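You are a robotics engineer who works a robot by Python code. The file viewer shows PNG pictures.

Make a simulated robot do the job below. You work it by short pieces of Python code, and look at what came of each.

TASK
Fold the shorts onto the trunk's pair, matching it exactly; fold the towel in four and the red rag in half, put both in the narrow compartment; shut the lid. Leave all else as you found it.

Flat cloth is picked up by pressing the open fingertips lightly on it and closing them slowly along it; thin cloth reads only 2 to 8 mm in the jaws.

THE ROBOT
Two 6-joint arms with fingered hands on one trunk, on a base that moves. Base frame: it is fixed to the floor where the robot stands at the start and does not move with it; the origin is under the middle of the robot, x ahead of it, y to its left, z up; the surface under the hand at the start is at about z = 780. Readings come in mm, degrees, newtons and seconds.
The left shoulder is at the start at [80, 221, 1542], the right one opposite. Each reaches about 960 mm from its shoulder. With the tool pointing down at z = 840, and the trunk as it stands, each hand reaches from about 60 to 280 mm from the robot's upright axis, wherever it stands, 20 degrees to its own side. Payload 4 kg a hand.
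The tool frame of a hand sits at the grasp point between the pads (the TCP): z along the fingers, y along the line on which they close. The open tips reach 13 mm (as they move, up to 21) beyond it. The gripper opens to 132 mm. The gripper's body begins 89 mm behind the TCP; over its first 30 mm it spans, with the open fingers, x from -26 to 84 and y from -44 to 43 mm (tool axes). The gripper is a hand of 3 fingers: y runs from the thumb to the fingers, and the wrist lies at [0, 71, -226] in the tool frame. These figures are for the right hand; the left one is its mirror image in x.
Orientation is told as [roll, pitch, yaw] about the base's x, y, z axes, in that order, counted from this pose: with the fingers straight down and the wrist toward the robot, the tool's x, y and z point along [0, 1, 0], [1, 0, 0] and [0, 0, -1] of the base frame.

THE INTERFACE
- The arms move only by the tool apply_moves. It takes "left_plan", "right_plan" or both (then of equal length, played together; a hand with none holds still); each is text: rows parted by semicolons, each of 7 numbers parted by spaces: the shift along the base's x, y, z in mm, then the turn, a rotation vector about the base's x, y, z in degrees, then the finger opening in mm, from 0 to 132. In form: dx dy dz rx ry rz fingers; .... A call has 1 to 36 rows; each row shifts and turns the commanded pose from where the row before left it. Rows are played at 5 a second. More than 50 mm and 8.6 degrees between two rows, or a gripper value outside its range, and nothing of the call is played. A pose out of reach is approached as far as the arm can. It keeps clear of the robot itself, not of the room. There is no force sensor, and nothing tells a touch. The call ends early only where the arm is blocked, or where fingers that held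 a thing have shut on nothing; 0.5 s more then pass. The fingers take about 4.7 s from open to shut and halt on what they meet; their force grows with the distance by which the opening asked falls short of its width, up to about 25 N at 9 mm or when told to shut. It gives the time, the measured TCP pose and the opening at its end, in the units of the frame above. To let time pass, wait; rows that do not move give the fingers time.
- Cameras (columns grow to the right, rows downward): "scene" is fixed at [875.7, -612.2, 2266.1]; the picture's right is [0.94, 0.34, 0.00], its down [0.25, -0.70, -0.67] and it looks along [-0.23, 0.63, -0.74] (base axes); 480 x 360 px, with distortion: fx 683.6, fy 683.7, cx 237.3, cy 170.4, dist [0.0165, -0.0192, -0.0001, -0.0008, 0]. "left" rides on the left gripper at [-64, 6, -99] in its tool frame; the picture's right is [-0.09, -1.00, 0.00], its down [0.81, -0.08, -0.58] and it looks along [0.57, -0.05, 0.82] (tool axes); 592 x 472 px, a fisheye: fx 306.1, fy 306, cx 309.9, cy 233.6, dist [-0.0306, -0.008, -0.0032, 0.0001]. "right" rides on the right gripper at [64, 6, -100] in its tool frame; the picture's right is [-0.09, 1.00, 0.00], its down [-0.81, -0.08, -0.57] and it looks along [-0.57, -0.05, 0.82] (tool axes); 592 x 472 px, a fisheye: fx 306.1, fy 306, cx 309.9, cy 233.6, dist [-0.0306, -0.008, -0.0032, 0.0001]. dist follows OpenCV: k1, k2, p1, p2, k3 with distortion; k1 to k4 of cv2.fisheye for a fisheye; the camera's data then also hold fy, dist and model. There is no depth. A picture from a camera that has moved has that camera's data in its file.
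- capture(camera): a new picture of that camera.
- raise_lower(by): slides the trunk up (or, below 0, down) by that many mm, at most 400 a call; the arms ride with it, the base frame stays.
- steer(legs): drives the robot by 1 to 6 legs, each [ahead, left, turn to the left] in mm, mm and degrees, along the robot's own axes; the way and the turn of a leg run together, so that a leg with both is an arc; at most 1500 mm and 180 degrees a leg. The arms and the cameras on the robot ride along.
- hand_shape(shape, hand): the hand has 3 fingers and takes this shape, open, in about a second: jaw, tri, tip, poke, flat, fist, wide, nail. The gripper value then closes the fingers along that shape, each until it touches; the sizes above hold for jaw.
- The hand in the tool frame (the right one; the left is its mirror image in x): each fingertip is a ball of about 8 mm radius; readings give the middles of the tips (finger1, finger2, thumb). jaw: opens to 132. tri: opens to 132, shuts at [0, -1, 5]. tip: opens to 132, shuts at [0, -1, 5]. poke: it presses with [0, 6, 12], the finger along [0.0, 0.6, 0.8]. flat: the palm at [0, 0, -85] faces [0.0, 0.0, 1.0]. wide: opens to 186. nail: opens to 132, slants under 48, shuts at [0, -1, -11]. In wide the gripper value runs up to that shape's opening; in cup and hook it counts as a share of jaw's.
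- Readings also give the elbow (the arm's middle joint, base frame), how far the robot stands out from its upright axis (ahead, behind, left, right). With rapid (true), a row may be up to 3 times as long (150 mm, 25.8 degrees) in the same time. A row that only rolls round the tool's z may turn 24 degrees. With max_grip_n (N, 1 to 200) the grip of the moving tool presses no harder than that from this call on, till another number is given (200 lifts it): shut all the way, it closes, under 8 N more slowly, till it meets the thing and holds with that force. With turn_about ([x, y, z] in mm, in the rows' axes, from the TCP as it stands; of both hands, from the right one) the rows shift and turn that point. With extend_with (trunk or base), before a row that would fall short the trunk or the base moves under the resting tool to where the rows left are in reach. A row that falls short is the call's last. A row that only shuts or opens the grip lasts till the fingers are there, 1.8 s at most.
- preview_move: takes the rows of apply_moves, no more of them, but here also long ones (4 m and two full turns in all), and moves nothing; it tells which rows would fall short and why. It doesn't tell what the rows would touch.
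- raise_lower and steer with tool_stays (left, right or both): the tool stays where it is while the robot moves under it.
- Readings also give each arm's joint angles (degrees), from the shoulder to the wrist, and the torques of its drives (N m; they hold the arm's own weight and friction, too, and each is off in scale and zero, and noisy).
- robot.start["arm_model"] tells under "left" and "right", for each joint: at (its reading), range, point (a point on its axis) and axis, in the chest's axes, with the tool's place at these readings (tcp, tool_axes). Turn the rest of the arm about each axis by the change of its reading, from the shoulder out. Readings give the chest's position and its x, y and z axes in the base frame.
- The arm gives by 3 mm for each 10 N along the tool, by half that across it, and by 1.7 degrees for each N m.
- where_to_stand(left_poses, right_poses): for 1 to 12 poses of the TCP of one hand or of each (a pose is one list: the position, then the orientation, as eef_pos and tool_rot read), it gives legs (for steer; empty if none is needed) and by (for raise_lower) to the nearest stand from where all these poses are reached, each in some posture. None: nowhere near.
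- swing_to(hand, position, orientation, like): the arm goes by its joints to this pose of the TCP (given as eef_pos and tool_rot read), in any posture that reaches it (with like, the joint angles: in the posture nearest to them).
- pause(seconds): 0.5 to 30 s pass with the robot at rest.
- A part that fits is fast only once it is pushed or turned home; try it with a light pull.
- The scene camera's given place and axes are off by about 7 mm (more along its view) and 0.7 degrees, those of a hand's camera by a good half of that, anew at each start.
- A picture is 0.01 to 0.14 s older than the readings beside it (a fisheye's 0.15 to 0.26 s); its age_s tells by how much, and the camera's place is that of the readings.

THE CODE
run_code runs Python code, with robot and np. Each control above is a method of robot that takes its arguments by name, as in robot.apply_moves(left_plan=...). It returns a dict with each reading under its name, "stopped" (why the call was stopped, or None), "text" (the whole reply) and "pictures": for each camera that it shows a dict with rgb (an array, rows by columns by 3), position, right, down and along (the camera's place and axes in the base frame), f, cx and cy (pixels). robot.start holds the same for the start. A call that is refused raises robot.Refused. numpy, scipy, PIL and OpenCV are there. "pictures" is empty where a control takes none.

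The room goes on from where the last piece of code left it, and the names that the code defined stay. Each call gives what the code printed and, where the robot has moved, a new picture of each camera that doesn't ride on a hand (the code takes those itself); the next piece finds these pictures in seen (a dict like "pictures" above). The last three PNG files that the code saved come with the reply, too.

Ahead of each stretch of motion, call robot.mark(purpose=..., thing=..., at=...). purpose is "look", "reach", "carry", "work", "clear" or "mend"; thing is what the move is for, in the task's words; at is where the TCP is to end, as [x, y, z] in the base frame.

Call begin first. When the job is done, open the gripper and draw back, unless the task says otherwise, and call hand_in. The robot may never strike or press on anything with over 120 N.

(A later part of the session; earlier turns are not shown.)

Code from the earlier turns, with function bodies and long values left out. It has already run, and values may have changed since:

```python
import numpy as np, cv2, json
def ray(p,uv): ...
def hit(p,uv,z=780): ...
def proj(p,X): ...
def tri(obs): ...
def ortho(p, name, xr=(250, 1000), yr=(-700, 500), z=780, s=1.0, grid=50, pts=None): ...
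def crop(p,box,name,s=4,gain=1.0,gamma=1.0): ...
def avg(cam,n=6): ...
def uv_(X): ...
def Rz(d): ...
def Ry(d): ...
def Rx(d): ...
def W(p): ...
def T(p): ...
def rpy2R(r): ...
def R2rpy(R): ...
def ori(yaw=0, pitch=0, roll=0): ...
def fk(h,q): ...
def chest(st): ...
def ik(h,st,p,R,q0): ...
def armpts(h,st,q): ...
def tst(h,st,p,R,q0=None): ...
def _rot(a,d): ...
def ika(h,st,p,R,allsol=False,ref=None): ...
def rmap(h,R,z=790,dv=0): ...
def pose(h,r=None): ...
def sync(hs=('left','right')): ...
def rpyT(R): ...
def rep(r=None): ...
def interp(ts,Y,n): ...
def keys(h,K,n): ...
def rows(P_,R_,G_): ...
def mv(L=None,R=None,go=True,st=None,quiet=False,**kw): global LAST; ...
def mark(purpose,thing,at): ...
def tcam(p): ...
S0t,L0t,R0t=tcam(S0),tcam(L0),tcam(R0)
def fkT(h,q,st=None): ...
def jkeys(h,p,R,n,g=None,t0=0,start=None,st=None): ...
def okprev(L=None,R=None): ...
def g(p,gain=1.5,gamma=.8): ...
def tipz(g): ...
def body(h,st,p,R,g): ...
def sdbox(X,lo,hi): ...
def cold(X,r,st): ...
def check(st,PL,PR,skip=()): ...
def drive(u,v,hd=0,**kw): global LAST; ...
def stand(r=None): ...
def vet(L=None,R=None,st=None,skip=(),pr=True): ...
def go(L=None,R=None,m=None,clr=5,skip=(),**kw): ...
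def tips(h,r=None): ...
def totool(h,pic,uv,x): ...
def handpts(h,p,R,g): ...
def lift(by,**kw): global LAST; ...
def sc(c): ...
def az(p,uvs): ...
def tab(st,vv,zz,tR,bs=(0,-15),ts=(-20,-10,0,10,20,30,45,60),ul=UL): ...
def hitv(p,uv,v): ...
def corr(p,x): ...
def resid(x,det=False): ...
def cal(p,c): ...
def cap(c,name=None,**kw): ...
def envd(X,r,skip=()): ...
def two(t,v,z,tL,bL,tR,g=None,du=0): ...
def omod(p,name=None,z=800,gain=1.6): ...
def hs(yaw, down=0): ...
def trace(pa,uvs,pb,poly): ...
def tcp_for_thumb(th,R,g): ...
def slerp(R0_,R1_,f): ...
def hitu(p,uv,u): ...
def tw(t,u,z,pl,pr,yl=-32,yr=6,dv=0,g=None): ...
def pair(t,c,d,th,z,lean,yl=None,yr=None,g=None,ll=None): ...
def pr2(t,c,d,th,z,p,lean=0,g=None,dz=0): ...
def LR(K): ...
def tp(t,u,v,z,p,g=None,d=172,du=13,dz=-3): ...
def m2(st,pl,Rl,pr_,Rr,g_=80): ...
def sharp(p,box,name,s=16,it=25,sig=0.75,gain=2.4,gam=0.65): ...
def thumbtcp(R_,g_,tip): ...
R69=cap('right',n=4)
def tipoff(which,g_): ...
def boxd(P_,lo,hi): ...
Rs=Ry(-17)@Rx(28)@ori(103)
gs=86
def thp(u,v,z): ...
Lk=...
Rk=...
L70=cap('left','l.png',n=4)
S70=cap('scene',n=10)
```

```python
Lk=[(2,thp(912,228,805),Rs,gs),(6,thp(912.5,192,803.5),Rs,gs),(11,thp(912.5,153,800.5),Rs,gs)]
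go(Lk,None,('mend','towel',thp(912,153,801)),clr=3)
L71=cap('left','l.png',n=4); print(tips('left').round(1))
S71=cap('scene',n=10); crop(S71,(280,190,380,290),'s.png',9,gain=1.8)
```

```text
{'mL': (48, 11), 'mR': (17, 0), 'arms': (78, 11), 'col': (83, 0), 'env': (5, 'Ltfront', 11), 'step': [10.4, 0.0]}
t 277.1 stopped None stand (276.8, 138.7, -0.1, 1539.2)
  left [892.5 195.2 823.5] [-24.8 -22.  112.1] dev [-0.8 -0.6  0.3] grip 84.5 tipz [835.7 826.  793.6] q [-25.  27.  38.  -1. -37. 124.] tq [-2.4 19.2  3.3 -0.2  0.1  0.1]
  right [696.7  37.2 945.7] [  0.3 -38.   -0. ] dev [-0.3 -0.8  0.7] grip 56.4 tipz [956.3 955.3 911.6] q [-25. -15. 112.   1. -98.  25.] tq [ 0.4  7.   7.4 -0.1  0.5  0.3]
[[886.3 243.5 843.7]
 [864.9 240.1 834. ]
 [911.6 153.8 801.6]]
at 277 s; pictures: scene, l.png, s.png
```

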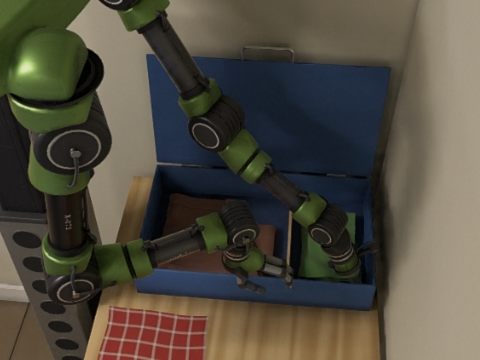

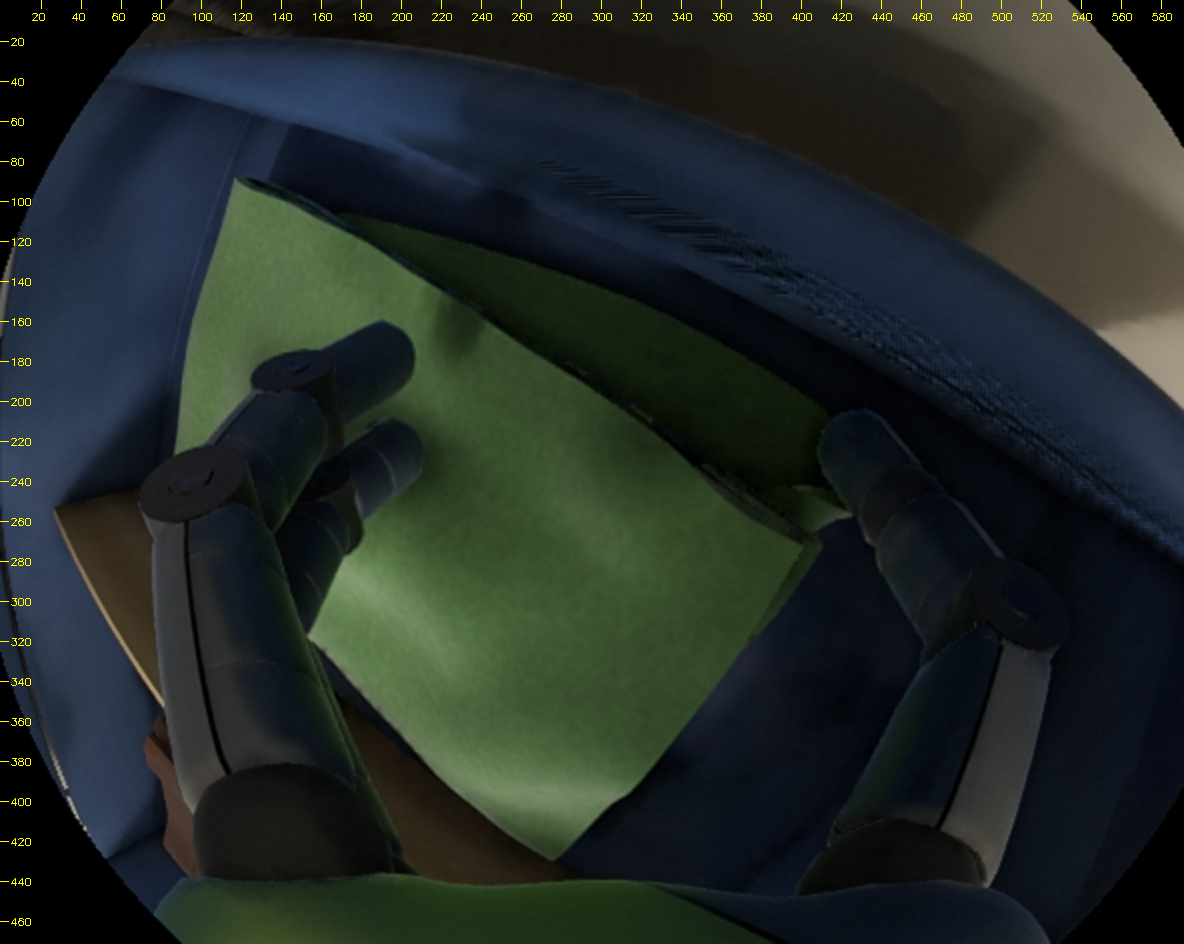

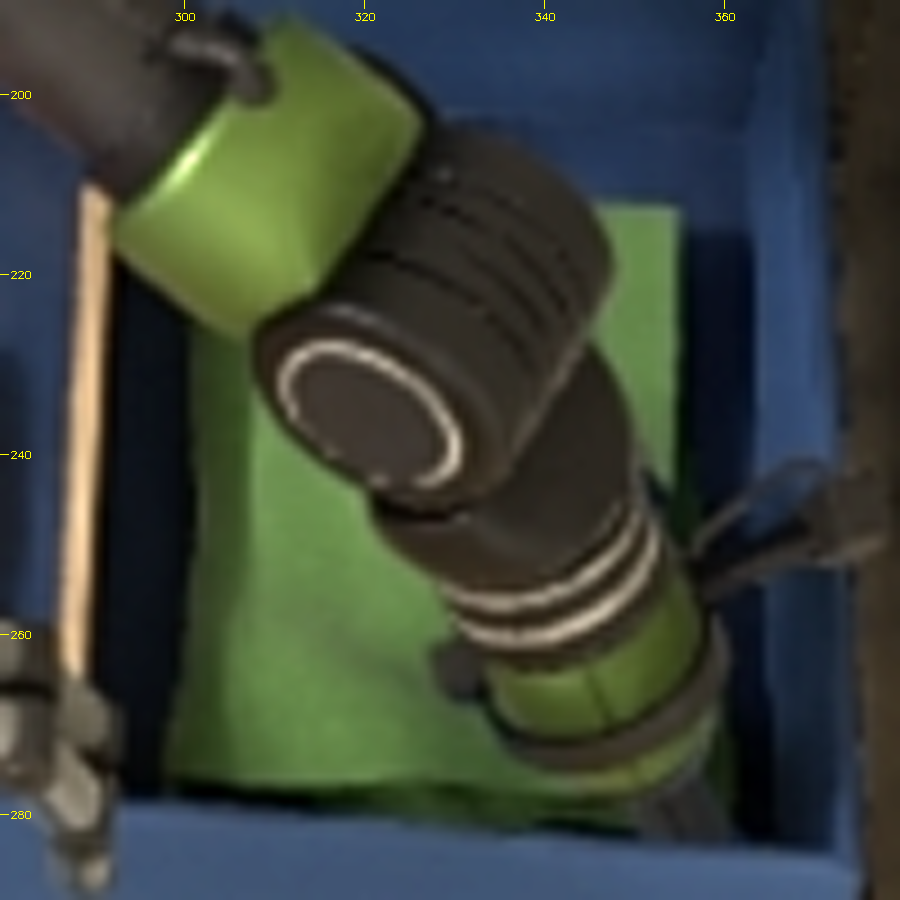

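```python
L71=cap('left',n=10); crop(L71,(330,180,470,320),'l.png',7,gain=2.8,gamma=0.7)
print(hit(L71,[(402,243),(423,259),(380,243),(409,273),(400,272)],798).round(0).tolist())
for tl,v in ((22,143),(19,141),(16,139)):
    R_=Ry(-17)@Rx(tl)@ori(103); P_=np.array([912,v,800.5])-R_@tipoff('t',gs)
    print(tl,v,check(stand(),(P_,R_,gs),(np.array([697,38,945.]),ori(0,-38),56),('table',)),(P_+R_@tipoff('a',gs)).round(0))
```

```text
[[897.0, 158.0, 798.0], [896.0, 146.0, 798.0], [892.0, 167.0, 798.0], [887.0, 148.0, 798.0], [885.0, 152.0, 798.0]]
22 143 {'mL': 58, 'mR': 17, 'arms': 90, 'col': 83, 'env': ('Ltfront', 4)} [868. 234. 824.]
19 141 {'mL': 63, 'mR': 17, 'arms': 97, 'col': 83, 'env': ('Ltfront', 5)} [870. 234. 820.]
16 139 {'mL': 69, 'mR': 17, 'arms': 103, 'col': 83, 'env': ('Ltfront', 5)} [871. 233. 815.]
at 277 s; pictures: l.png
```

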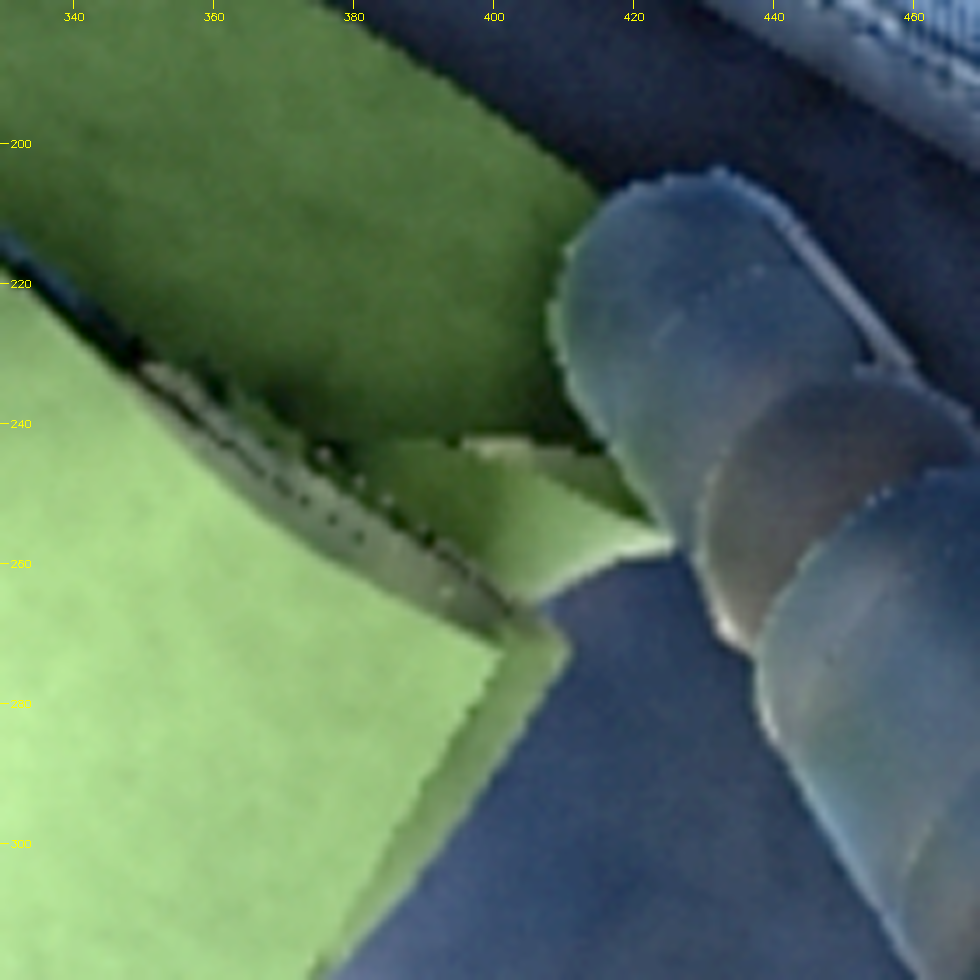

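```python
R19=Ry(-17)@Rx(19)@ori(103)
def thq(u,v,z,R_): return tuple(np.array([u,v,z],float)-R_@tipoff('t',gs))
R22=Ry(-17)@Rx(24)@ori(103)
Lk=[(1,thq(912.5,151,797.5,R22),R22,gs),(4,thq(914,141,797.5,R19),R19,gs),(6,thq(911,143,818,R19),R19,gs),(9,thq(900,160,872,R19),Ry(-3)@R19,80)]
go(Lk,None,None,clr=3)
L72=cap('left','l.png',n=6); ortho(L72,'l2.png',(720,940),(90,440),800,3,20)
S72=cap('scene',n=10); crop(S72,(280,190,380,290),'s.png',9,gain=1.8)
```

```text
{'mL': (48, 0), 'mR': (17, 0), 'arms': (78, 0), 'col': (83, 0), 'env': (5, 'Ltfar', 3), 'step': [24.9, 4.0]}
t 279.5 stopped None stand (276.8, 138.7, -0.1, 1539.2)
  left [881.5 206.1 888.5] [-24.3 -12.9 109.1] dev [-1.4 -0.5  0.5] grip 79.9 tipz [892.2 882.  866. ] q [-20.  13.  70.  12. -50. 114.] tq [-1.5 14.8  4.2 -0.2  0.3  0.1]
  right [696.6  37.4 945.7] [  0.3 -38.   -0. ] dev [-0.4 -0.6  0.7] grip 56.4 tipz [956.3 955.3 911.6] q [-25. -15. 112.   1. -98.  25.] tq [ 0.4  7.5  6.8 -0.1  0.5  0.3]
at 280 s; pictures: scene, l.png, l2.png, s.png
```

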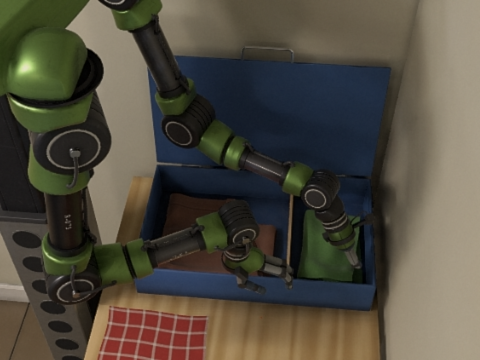

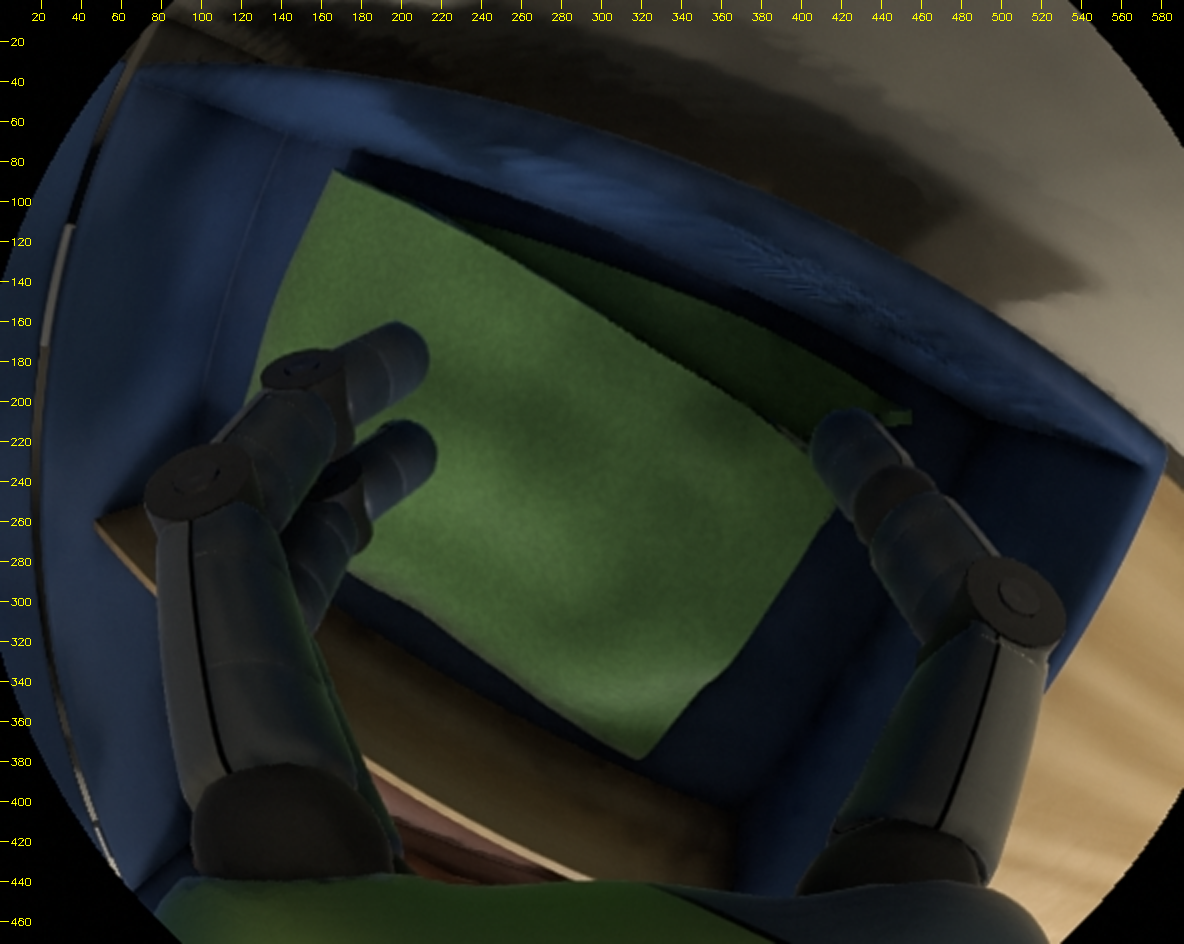

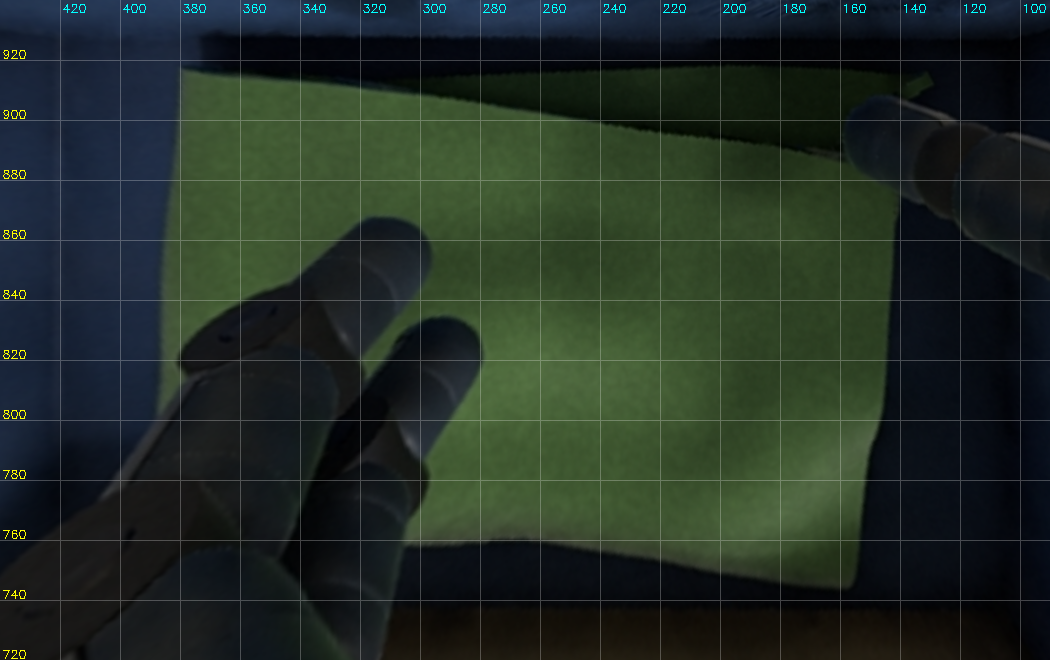

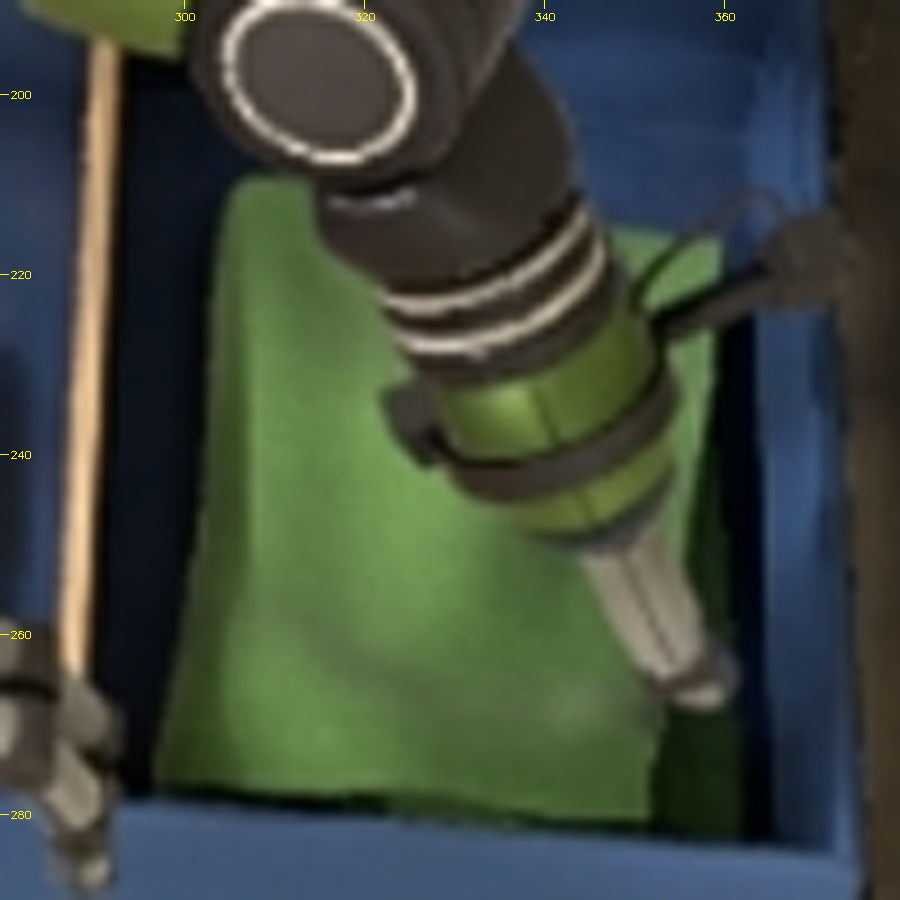

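```python
Lk=[(5,(845,222,925),Ry(-26)@Rx(12)@ori(76),70),(10,(770,238,945),Ry(-34)@Rx(5)@ori(38),60),(16,(697,240,945),ori(0,-38),56)]
vet(Lk,None)
for f in np.linspace(0,1,6):
    st=(276.8+f*(-10-276.8),138.7+f*(-80-138.7),0,1539.2)
    print(check(st,(np.array([st[0]+420,st[1]+101,945.]),ori(0,-38),56),(np.array([st[0]+420,st[1]-101,945.]),ori(0,-38),56)))
st=(-10,-80,0,1539.2); print(check(st,(np.array([413,21,795.]),ori(0),56),(np.array([408,-181,795.]),ori(0),56),('table',)))
# what lies behind the robot (from the first pictures)
print(L0t['position'],R0t['position'])
```

```text
{'mL': (17, 15), 'mR': (17, 0), 'arms': (30, 15), 'col': (83, 0), 'env': (19, 'Ltfar', 0), 'step': [17.6, 8.4]}
{'mL': 17, 'mR': 17, 'arms': 30, 'col': 83, 'env': ('Llid', 32)}
{'mL': 17, 'mR': 17, 'arms': 30, 'col': 83, 'env': ('Lwalll', 85)}
{'mL': 17, 'mR': 17, 'arms': 30, 'col': 83, 'env': ('Ltfront', 52)}
{'mL': 17, 'mR': 17, 'arms': 30, 'col': 83, 'env': ('Ltfront', 24)}
{'mL': 17, 'mR': 17, 'arms': 30, 'col': 83, 'env': ('Ltfront', 34)}
{'mL': 17, 'mR': 17, 'arms': 30, 'col': 83, 'env': ('Ltfront', 70)}
{'mL': 9, 'mR': 8, 'arms': 30, 'col': 138, 'env': ('Ltfront', 43)}
[ 703.53747283  -25.24924404 1100.2       ] [ 585.69674476   -7.96072741 1086.3       ]
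at 280 s; pictures: none, as the robot has not moved
```

```python
go(Lk,None,('reach','red rag',(410,-80,945)))
drive(0,-80,0); sync()
L73=cap('left',n=4); R73=cap('right',n=4); S73=cap('scene',n=8)
ortho(L73,'l.png',(250,580),(-250,100),782,3,20); ortho(R73,'r.png',(250,580),(-250,100),782,3,20); crop(S73,(120,160,400,360),'s.png',4,gain=1.5)
```

```text
{'mL': (17, 15), 'mR': (17, 0), 'arms': (30, 15), 'col': (83, 0), 'env': (19, 'Ltfar', 0), 'step': [17.6, 8.4]}
t 283.2 stopped None stand (276.8, 138.7, -0.1, 1539.3)
  left [695.9 239.4 945.4] [ -0.3 -38.2   0. ] dev [-1.1 -0.6  0.4] grip 56.4 tipz [956.5 956.2 911.3] q [-25. -16. 112.   1. -98.  25.] tq [-3.5  5.   5.  -0.1  0.1 -0. ]
  right [696.6  37.6 945.7] [  0.3 -38.   -0. ] dev [-0.4 -0.4  0.7] grip 56.4 tipz [956.3 955.3 911.6] q [-25. -15. 112.   1. -98.  25.] tq [ 0.2  6.8  7.4 -0.1  0.5  0.3]
t 286.0 stopped None stand (-1.2, -78.6, -0.5, 1539.2)
  left [419.1  20.7 945.8] [ -0.2 -38.3  -0.1] dev [-0.6  1.   0.8] grip 56.4 tipz [956.9 956.7 911.6] q [-25. -16. 112.   1. -98.  25.] tq [-2.   5.1  4.1 -0.2 -0.   0.1]
  right [ 419.7 -181.1  946. ] [  0.4 -38.    0. ] dev [1.4 1.1 1. ] grip 56.4 tipz [956.6 955.6 911.9] q [-25. -15. 112.   1. -98.  25.] tq [ 0.8  7.7  7.1 -0.1  0.6  0.3]
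at 286 s; pictures: scene, l.png, r.png, s.png
```

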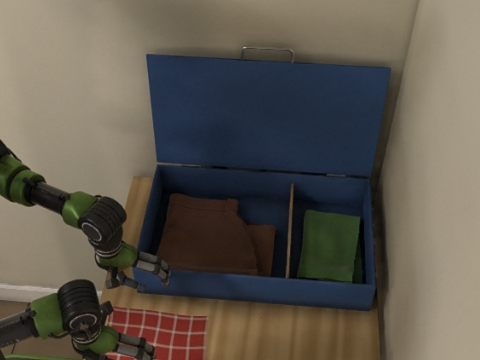

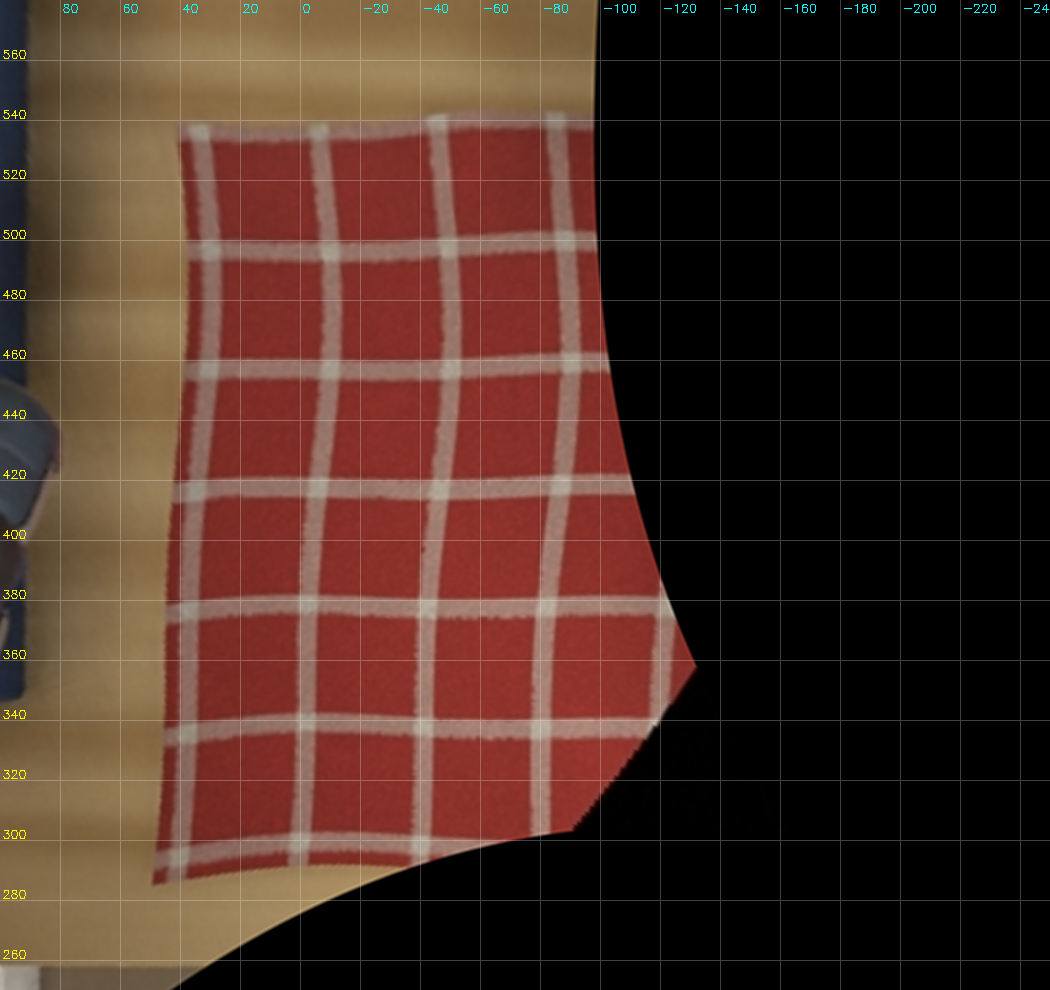

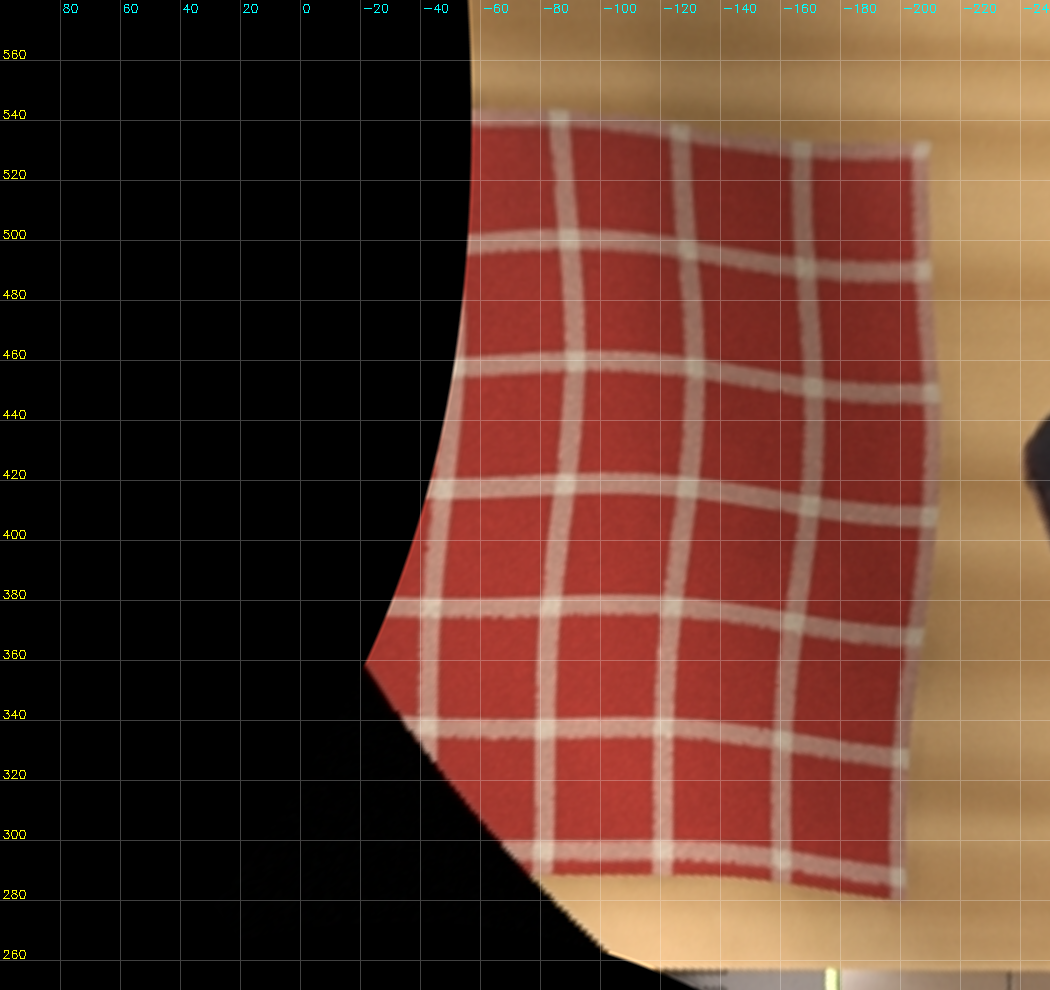

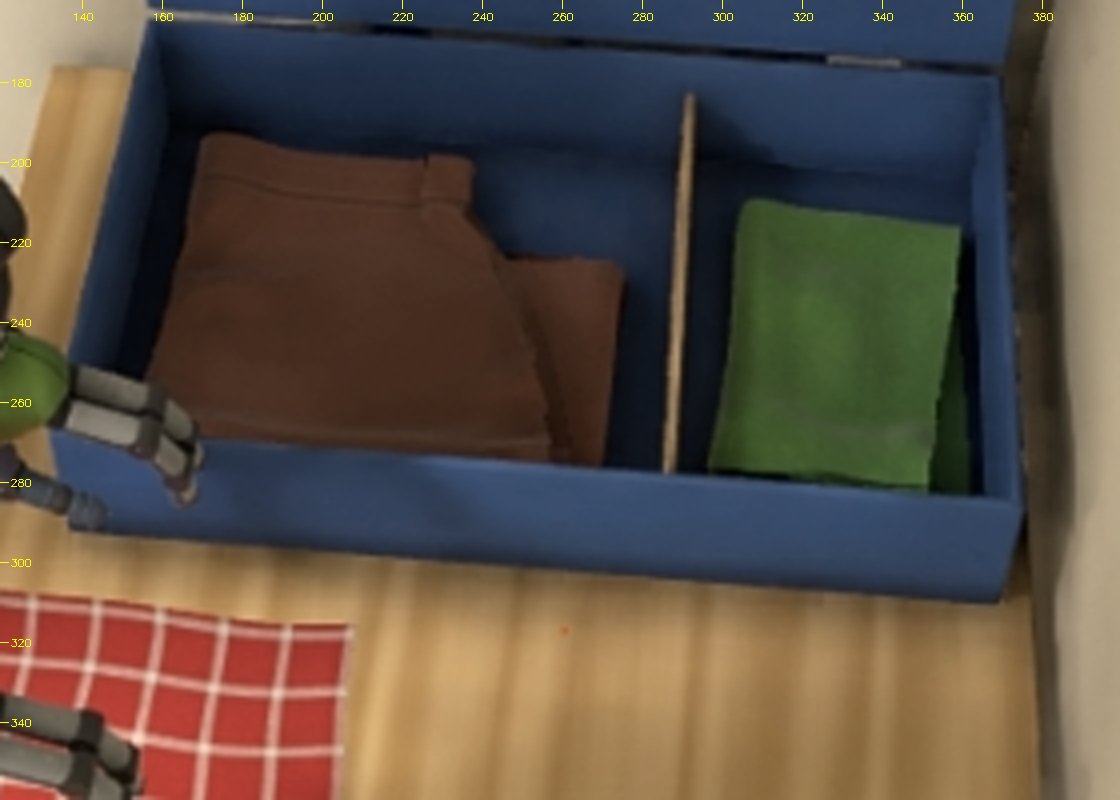

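```python
Lk=[(4,(414,18,880),ori(0,-21),50),(8,(411.5,17,820),ori(0,-5),48),(10,(411.5,17,801),ori(0,0),48),(12,(411.5,17,793.5),ori(0,0),48)]
Rk=[(4,(411,-185,880),ori(0,-21),50),(8,(405.5,-187,820),ori(0,-5),48),(10,(405.5,-187,801),ori(0,0),48),(12,(405.5,-187,794.5),ori(0,0),48)]
go(Lk,Rk,('reach','red rag',(408,-85,795)),skip=('table',))
L74=cap('left','l.png'); R74=cap('right','r.png')
```

```text
{'mL': (6, 6), 'mR': (5, 7), 'arms': (31, 0), 'col': (82, 0), 'env': (47, 'Ltfront', 11), 'step': [21.9, 5.7]}
t 288.9 stopped None stand (-1.1, -78.5, -0.5, 1539.4)
  left [412.4  17.2 795.1] [ 0.  -0.2 -0.2] dev [0.9 0.2 1.6] grip 48.2 tipz [782.1 782.2 782.8] q [ -17.   12.   57.   11. -107.   17.] tq [-2.4 11.5  0.8  0.1 -0.3 -0. ]
  right [ 406.2 -186.3  795. ] [-0.1 -0.1  0.1] dev [0.7 0.7 0.5] grip 47.9 tipz [781.5 781.4 782.8] q [ -16.   10.   59.   11. -108.   16.] tq [ 0.4 13.7  5.   0.1  0.3  0.2]
at 289 s; pictures: scene, l.png, r.png
```

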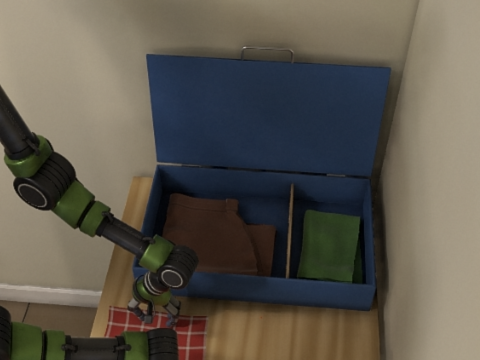

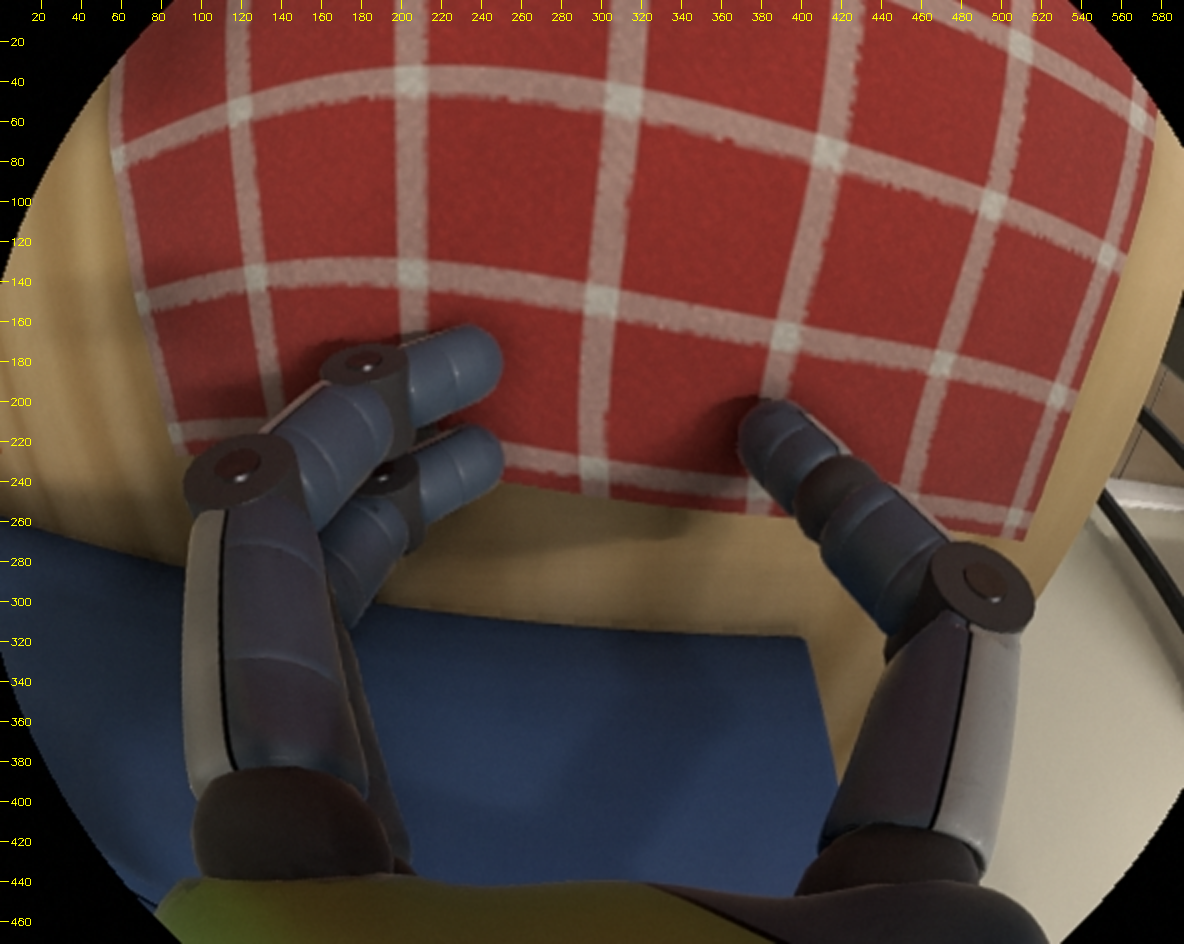

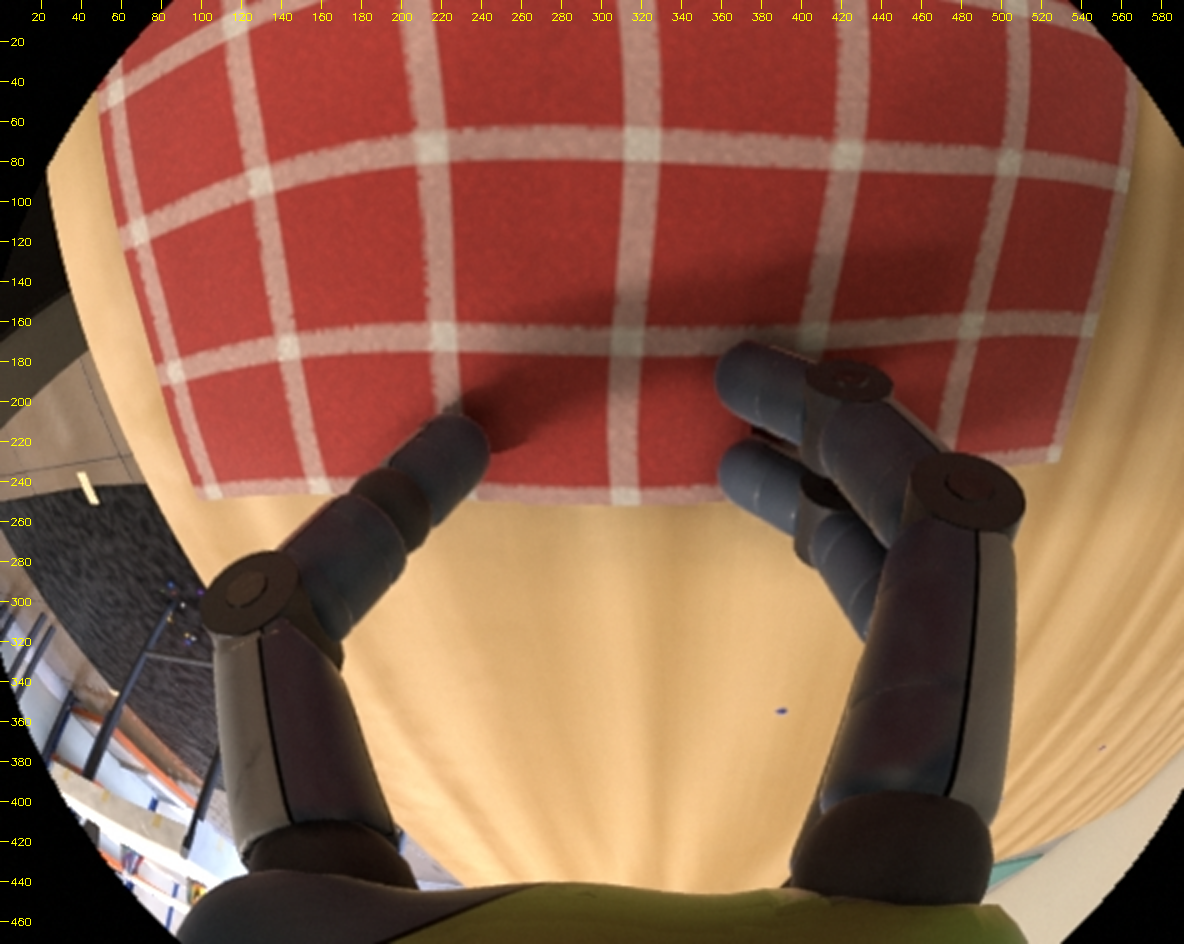

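```python
Rr_=ori(0,-0.7)
Lk=[(1,(411.5,17,792),Rr_,48),(14,(411.5,17,792),Rr_,3),(16,(411.5,17,792),Rr_,0)]
Rk=[(1,(405.5,-187,791.5),Rr_,48),(14,(405.5,-187,791.5),Rr_,3),(16,(405.5,-187,791.5),Rr_,0)]
go(Lk,Rk,None,skip=('table',))
L75=cap('left','l.png'); R75=cap('right','r.png')
```

```text
{'mL': (8, 0), 'mR': (8, 0), 'arms': (32, 0), 'col': (135, 0), 'env': (47, 'Ltfront', 0), 'step': [3.0, 0.7]}
t 294.2 stopped None stand (-1.1, -78.5, -0.5, 1539.3)
  left [412.2  17.  792.8] [-0.1 -0.6 -0.1] dev [ 0.7 -0.   0.8] grip 8.2 tipz [781.4 781.3 784.8] q [ -17.   12.   57.   11. -106.   17.] tq [-1.7 10.8  2.2 -0.8 -0.6  0.4]
  right [ 406.6 -185.3  792.6] [ 0.  -0.6  0.1] dev [1.1 1.7 1.1] grip 7.6 tipz [781.6 782.7 784.8] q [ -16.   10.   59.   11. -107.   16.] tq [ 1.  12.3  4.3 -0.6 -0.   0.5]
at 294 s; pictures: scene, l.png, r.png
```

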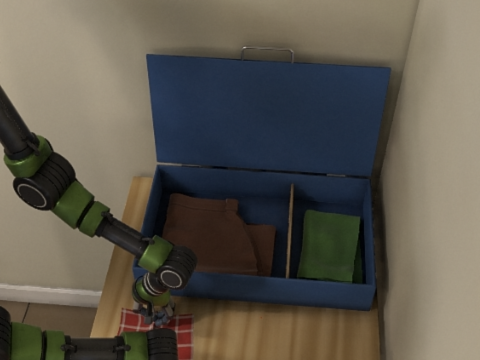

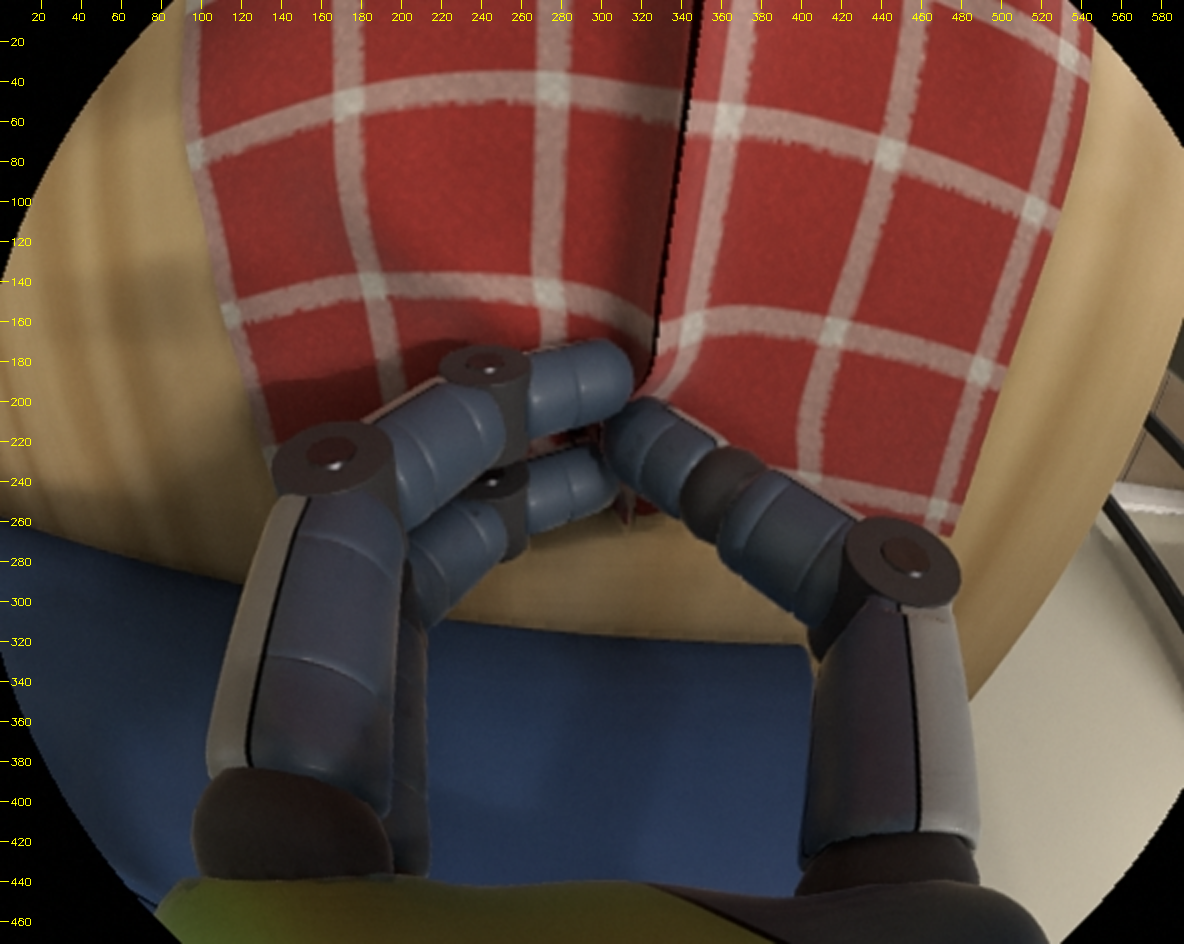

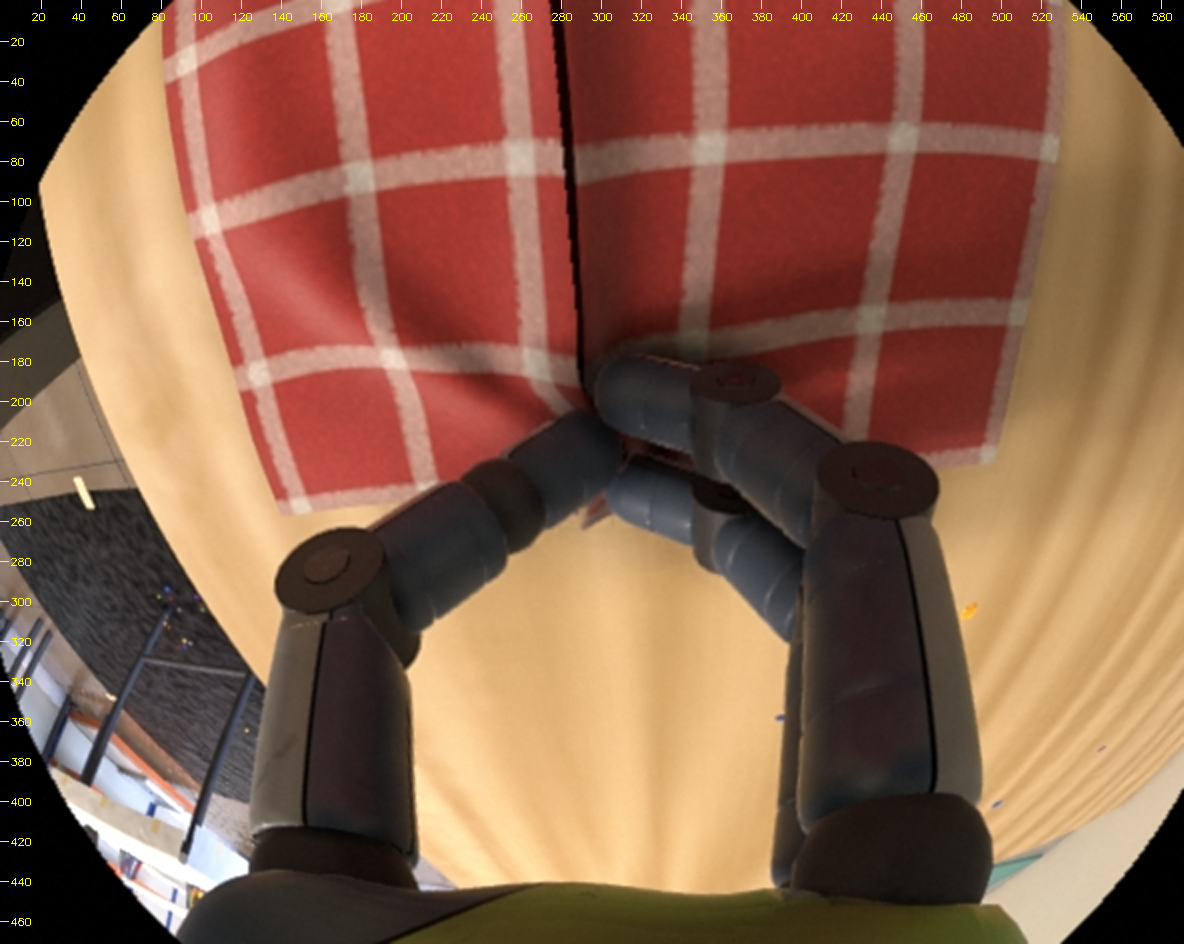

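```python
def rp(t,u,v,z,p,g=None,d=204,du=0):
    return (t,(u+du/2,v+d/2,z),ori(0,p),g),(t,(u-du/2,v-d/2,z),ori(0,p),g)
K=[rp(3,409,-85,826,-7,du=6),rp(7,412,-85,898,-27,du=4),rp(11,420,-75,975,-45,du=2),rp(13,424,-42,1001,-51),rp(17,430,44,1010,-53)]
Lk,Rk=LR(K); go(Lk,Rk,('work','red rag',(430,44,1010)),skip=('table',))
L76=cap('left','l.png'); R76=cap('right','r.png'); S76=cap('scene',n=6); crop(S76,(100,190,260,360),'s.png',5,gain=1.5)
```

```text
{'mL': (6, 3), 'mR': (6, 2), 'arms': (32, 0), 'col': (28, 17), 'env': (47, 'Ltfront', 0), 'step': [28.6, 5.7]}
t 298.1 stopped None stand (-1.1, -78.5, -0.5, 1539.2)
  left [ 430.6  146.8 1009.3] [ -0.5 -52.8   0.3] dev [ 0.6  0.8 -0.7] grip 7.3 tipz [1003.8 1004.4  997.6] q [  2. -26. 125.   1. -86.  -2.] tq [-0.7  1.2  4.7 -0.7  0.2  0.3]
  right [ 430.1  -56.5 1010. ] [  0.  -53.1  -0.1] dev [0.1 1.5 0. ] grip 6.6 tipz [1005.1 1005.1  998.4] q [-49.  -9. 112. -10. -94.  48.] tq [ 0.8  8.8  6.9 -0.8  0.4  0.5]
at 299 s; pictures: scene, l.png, r.png, s.png
```

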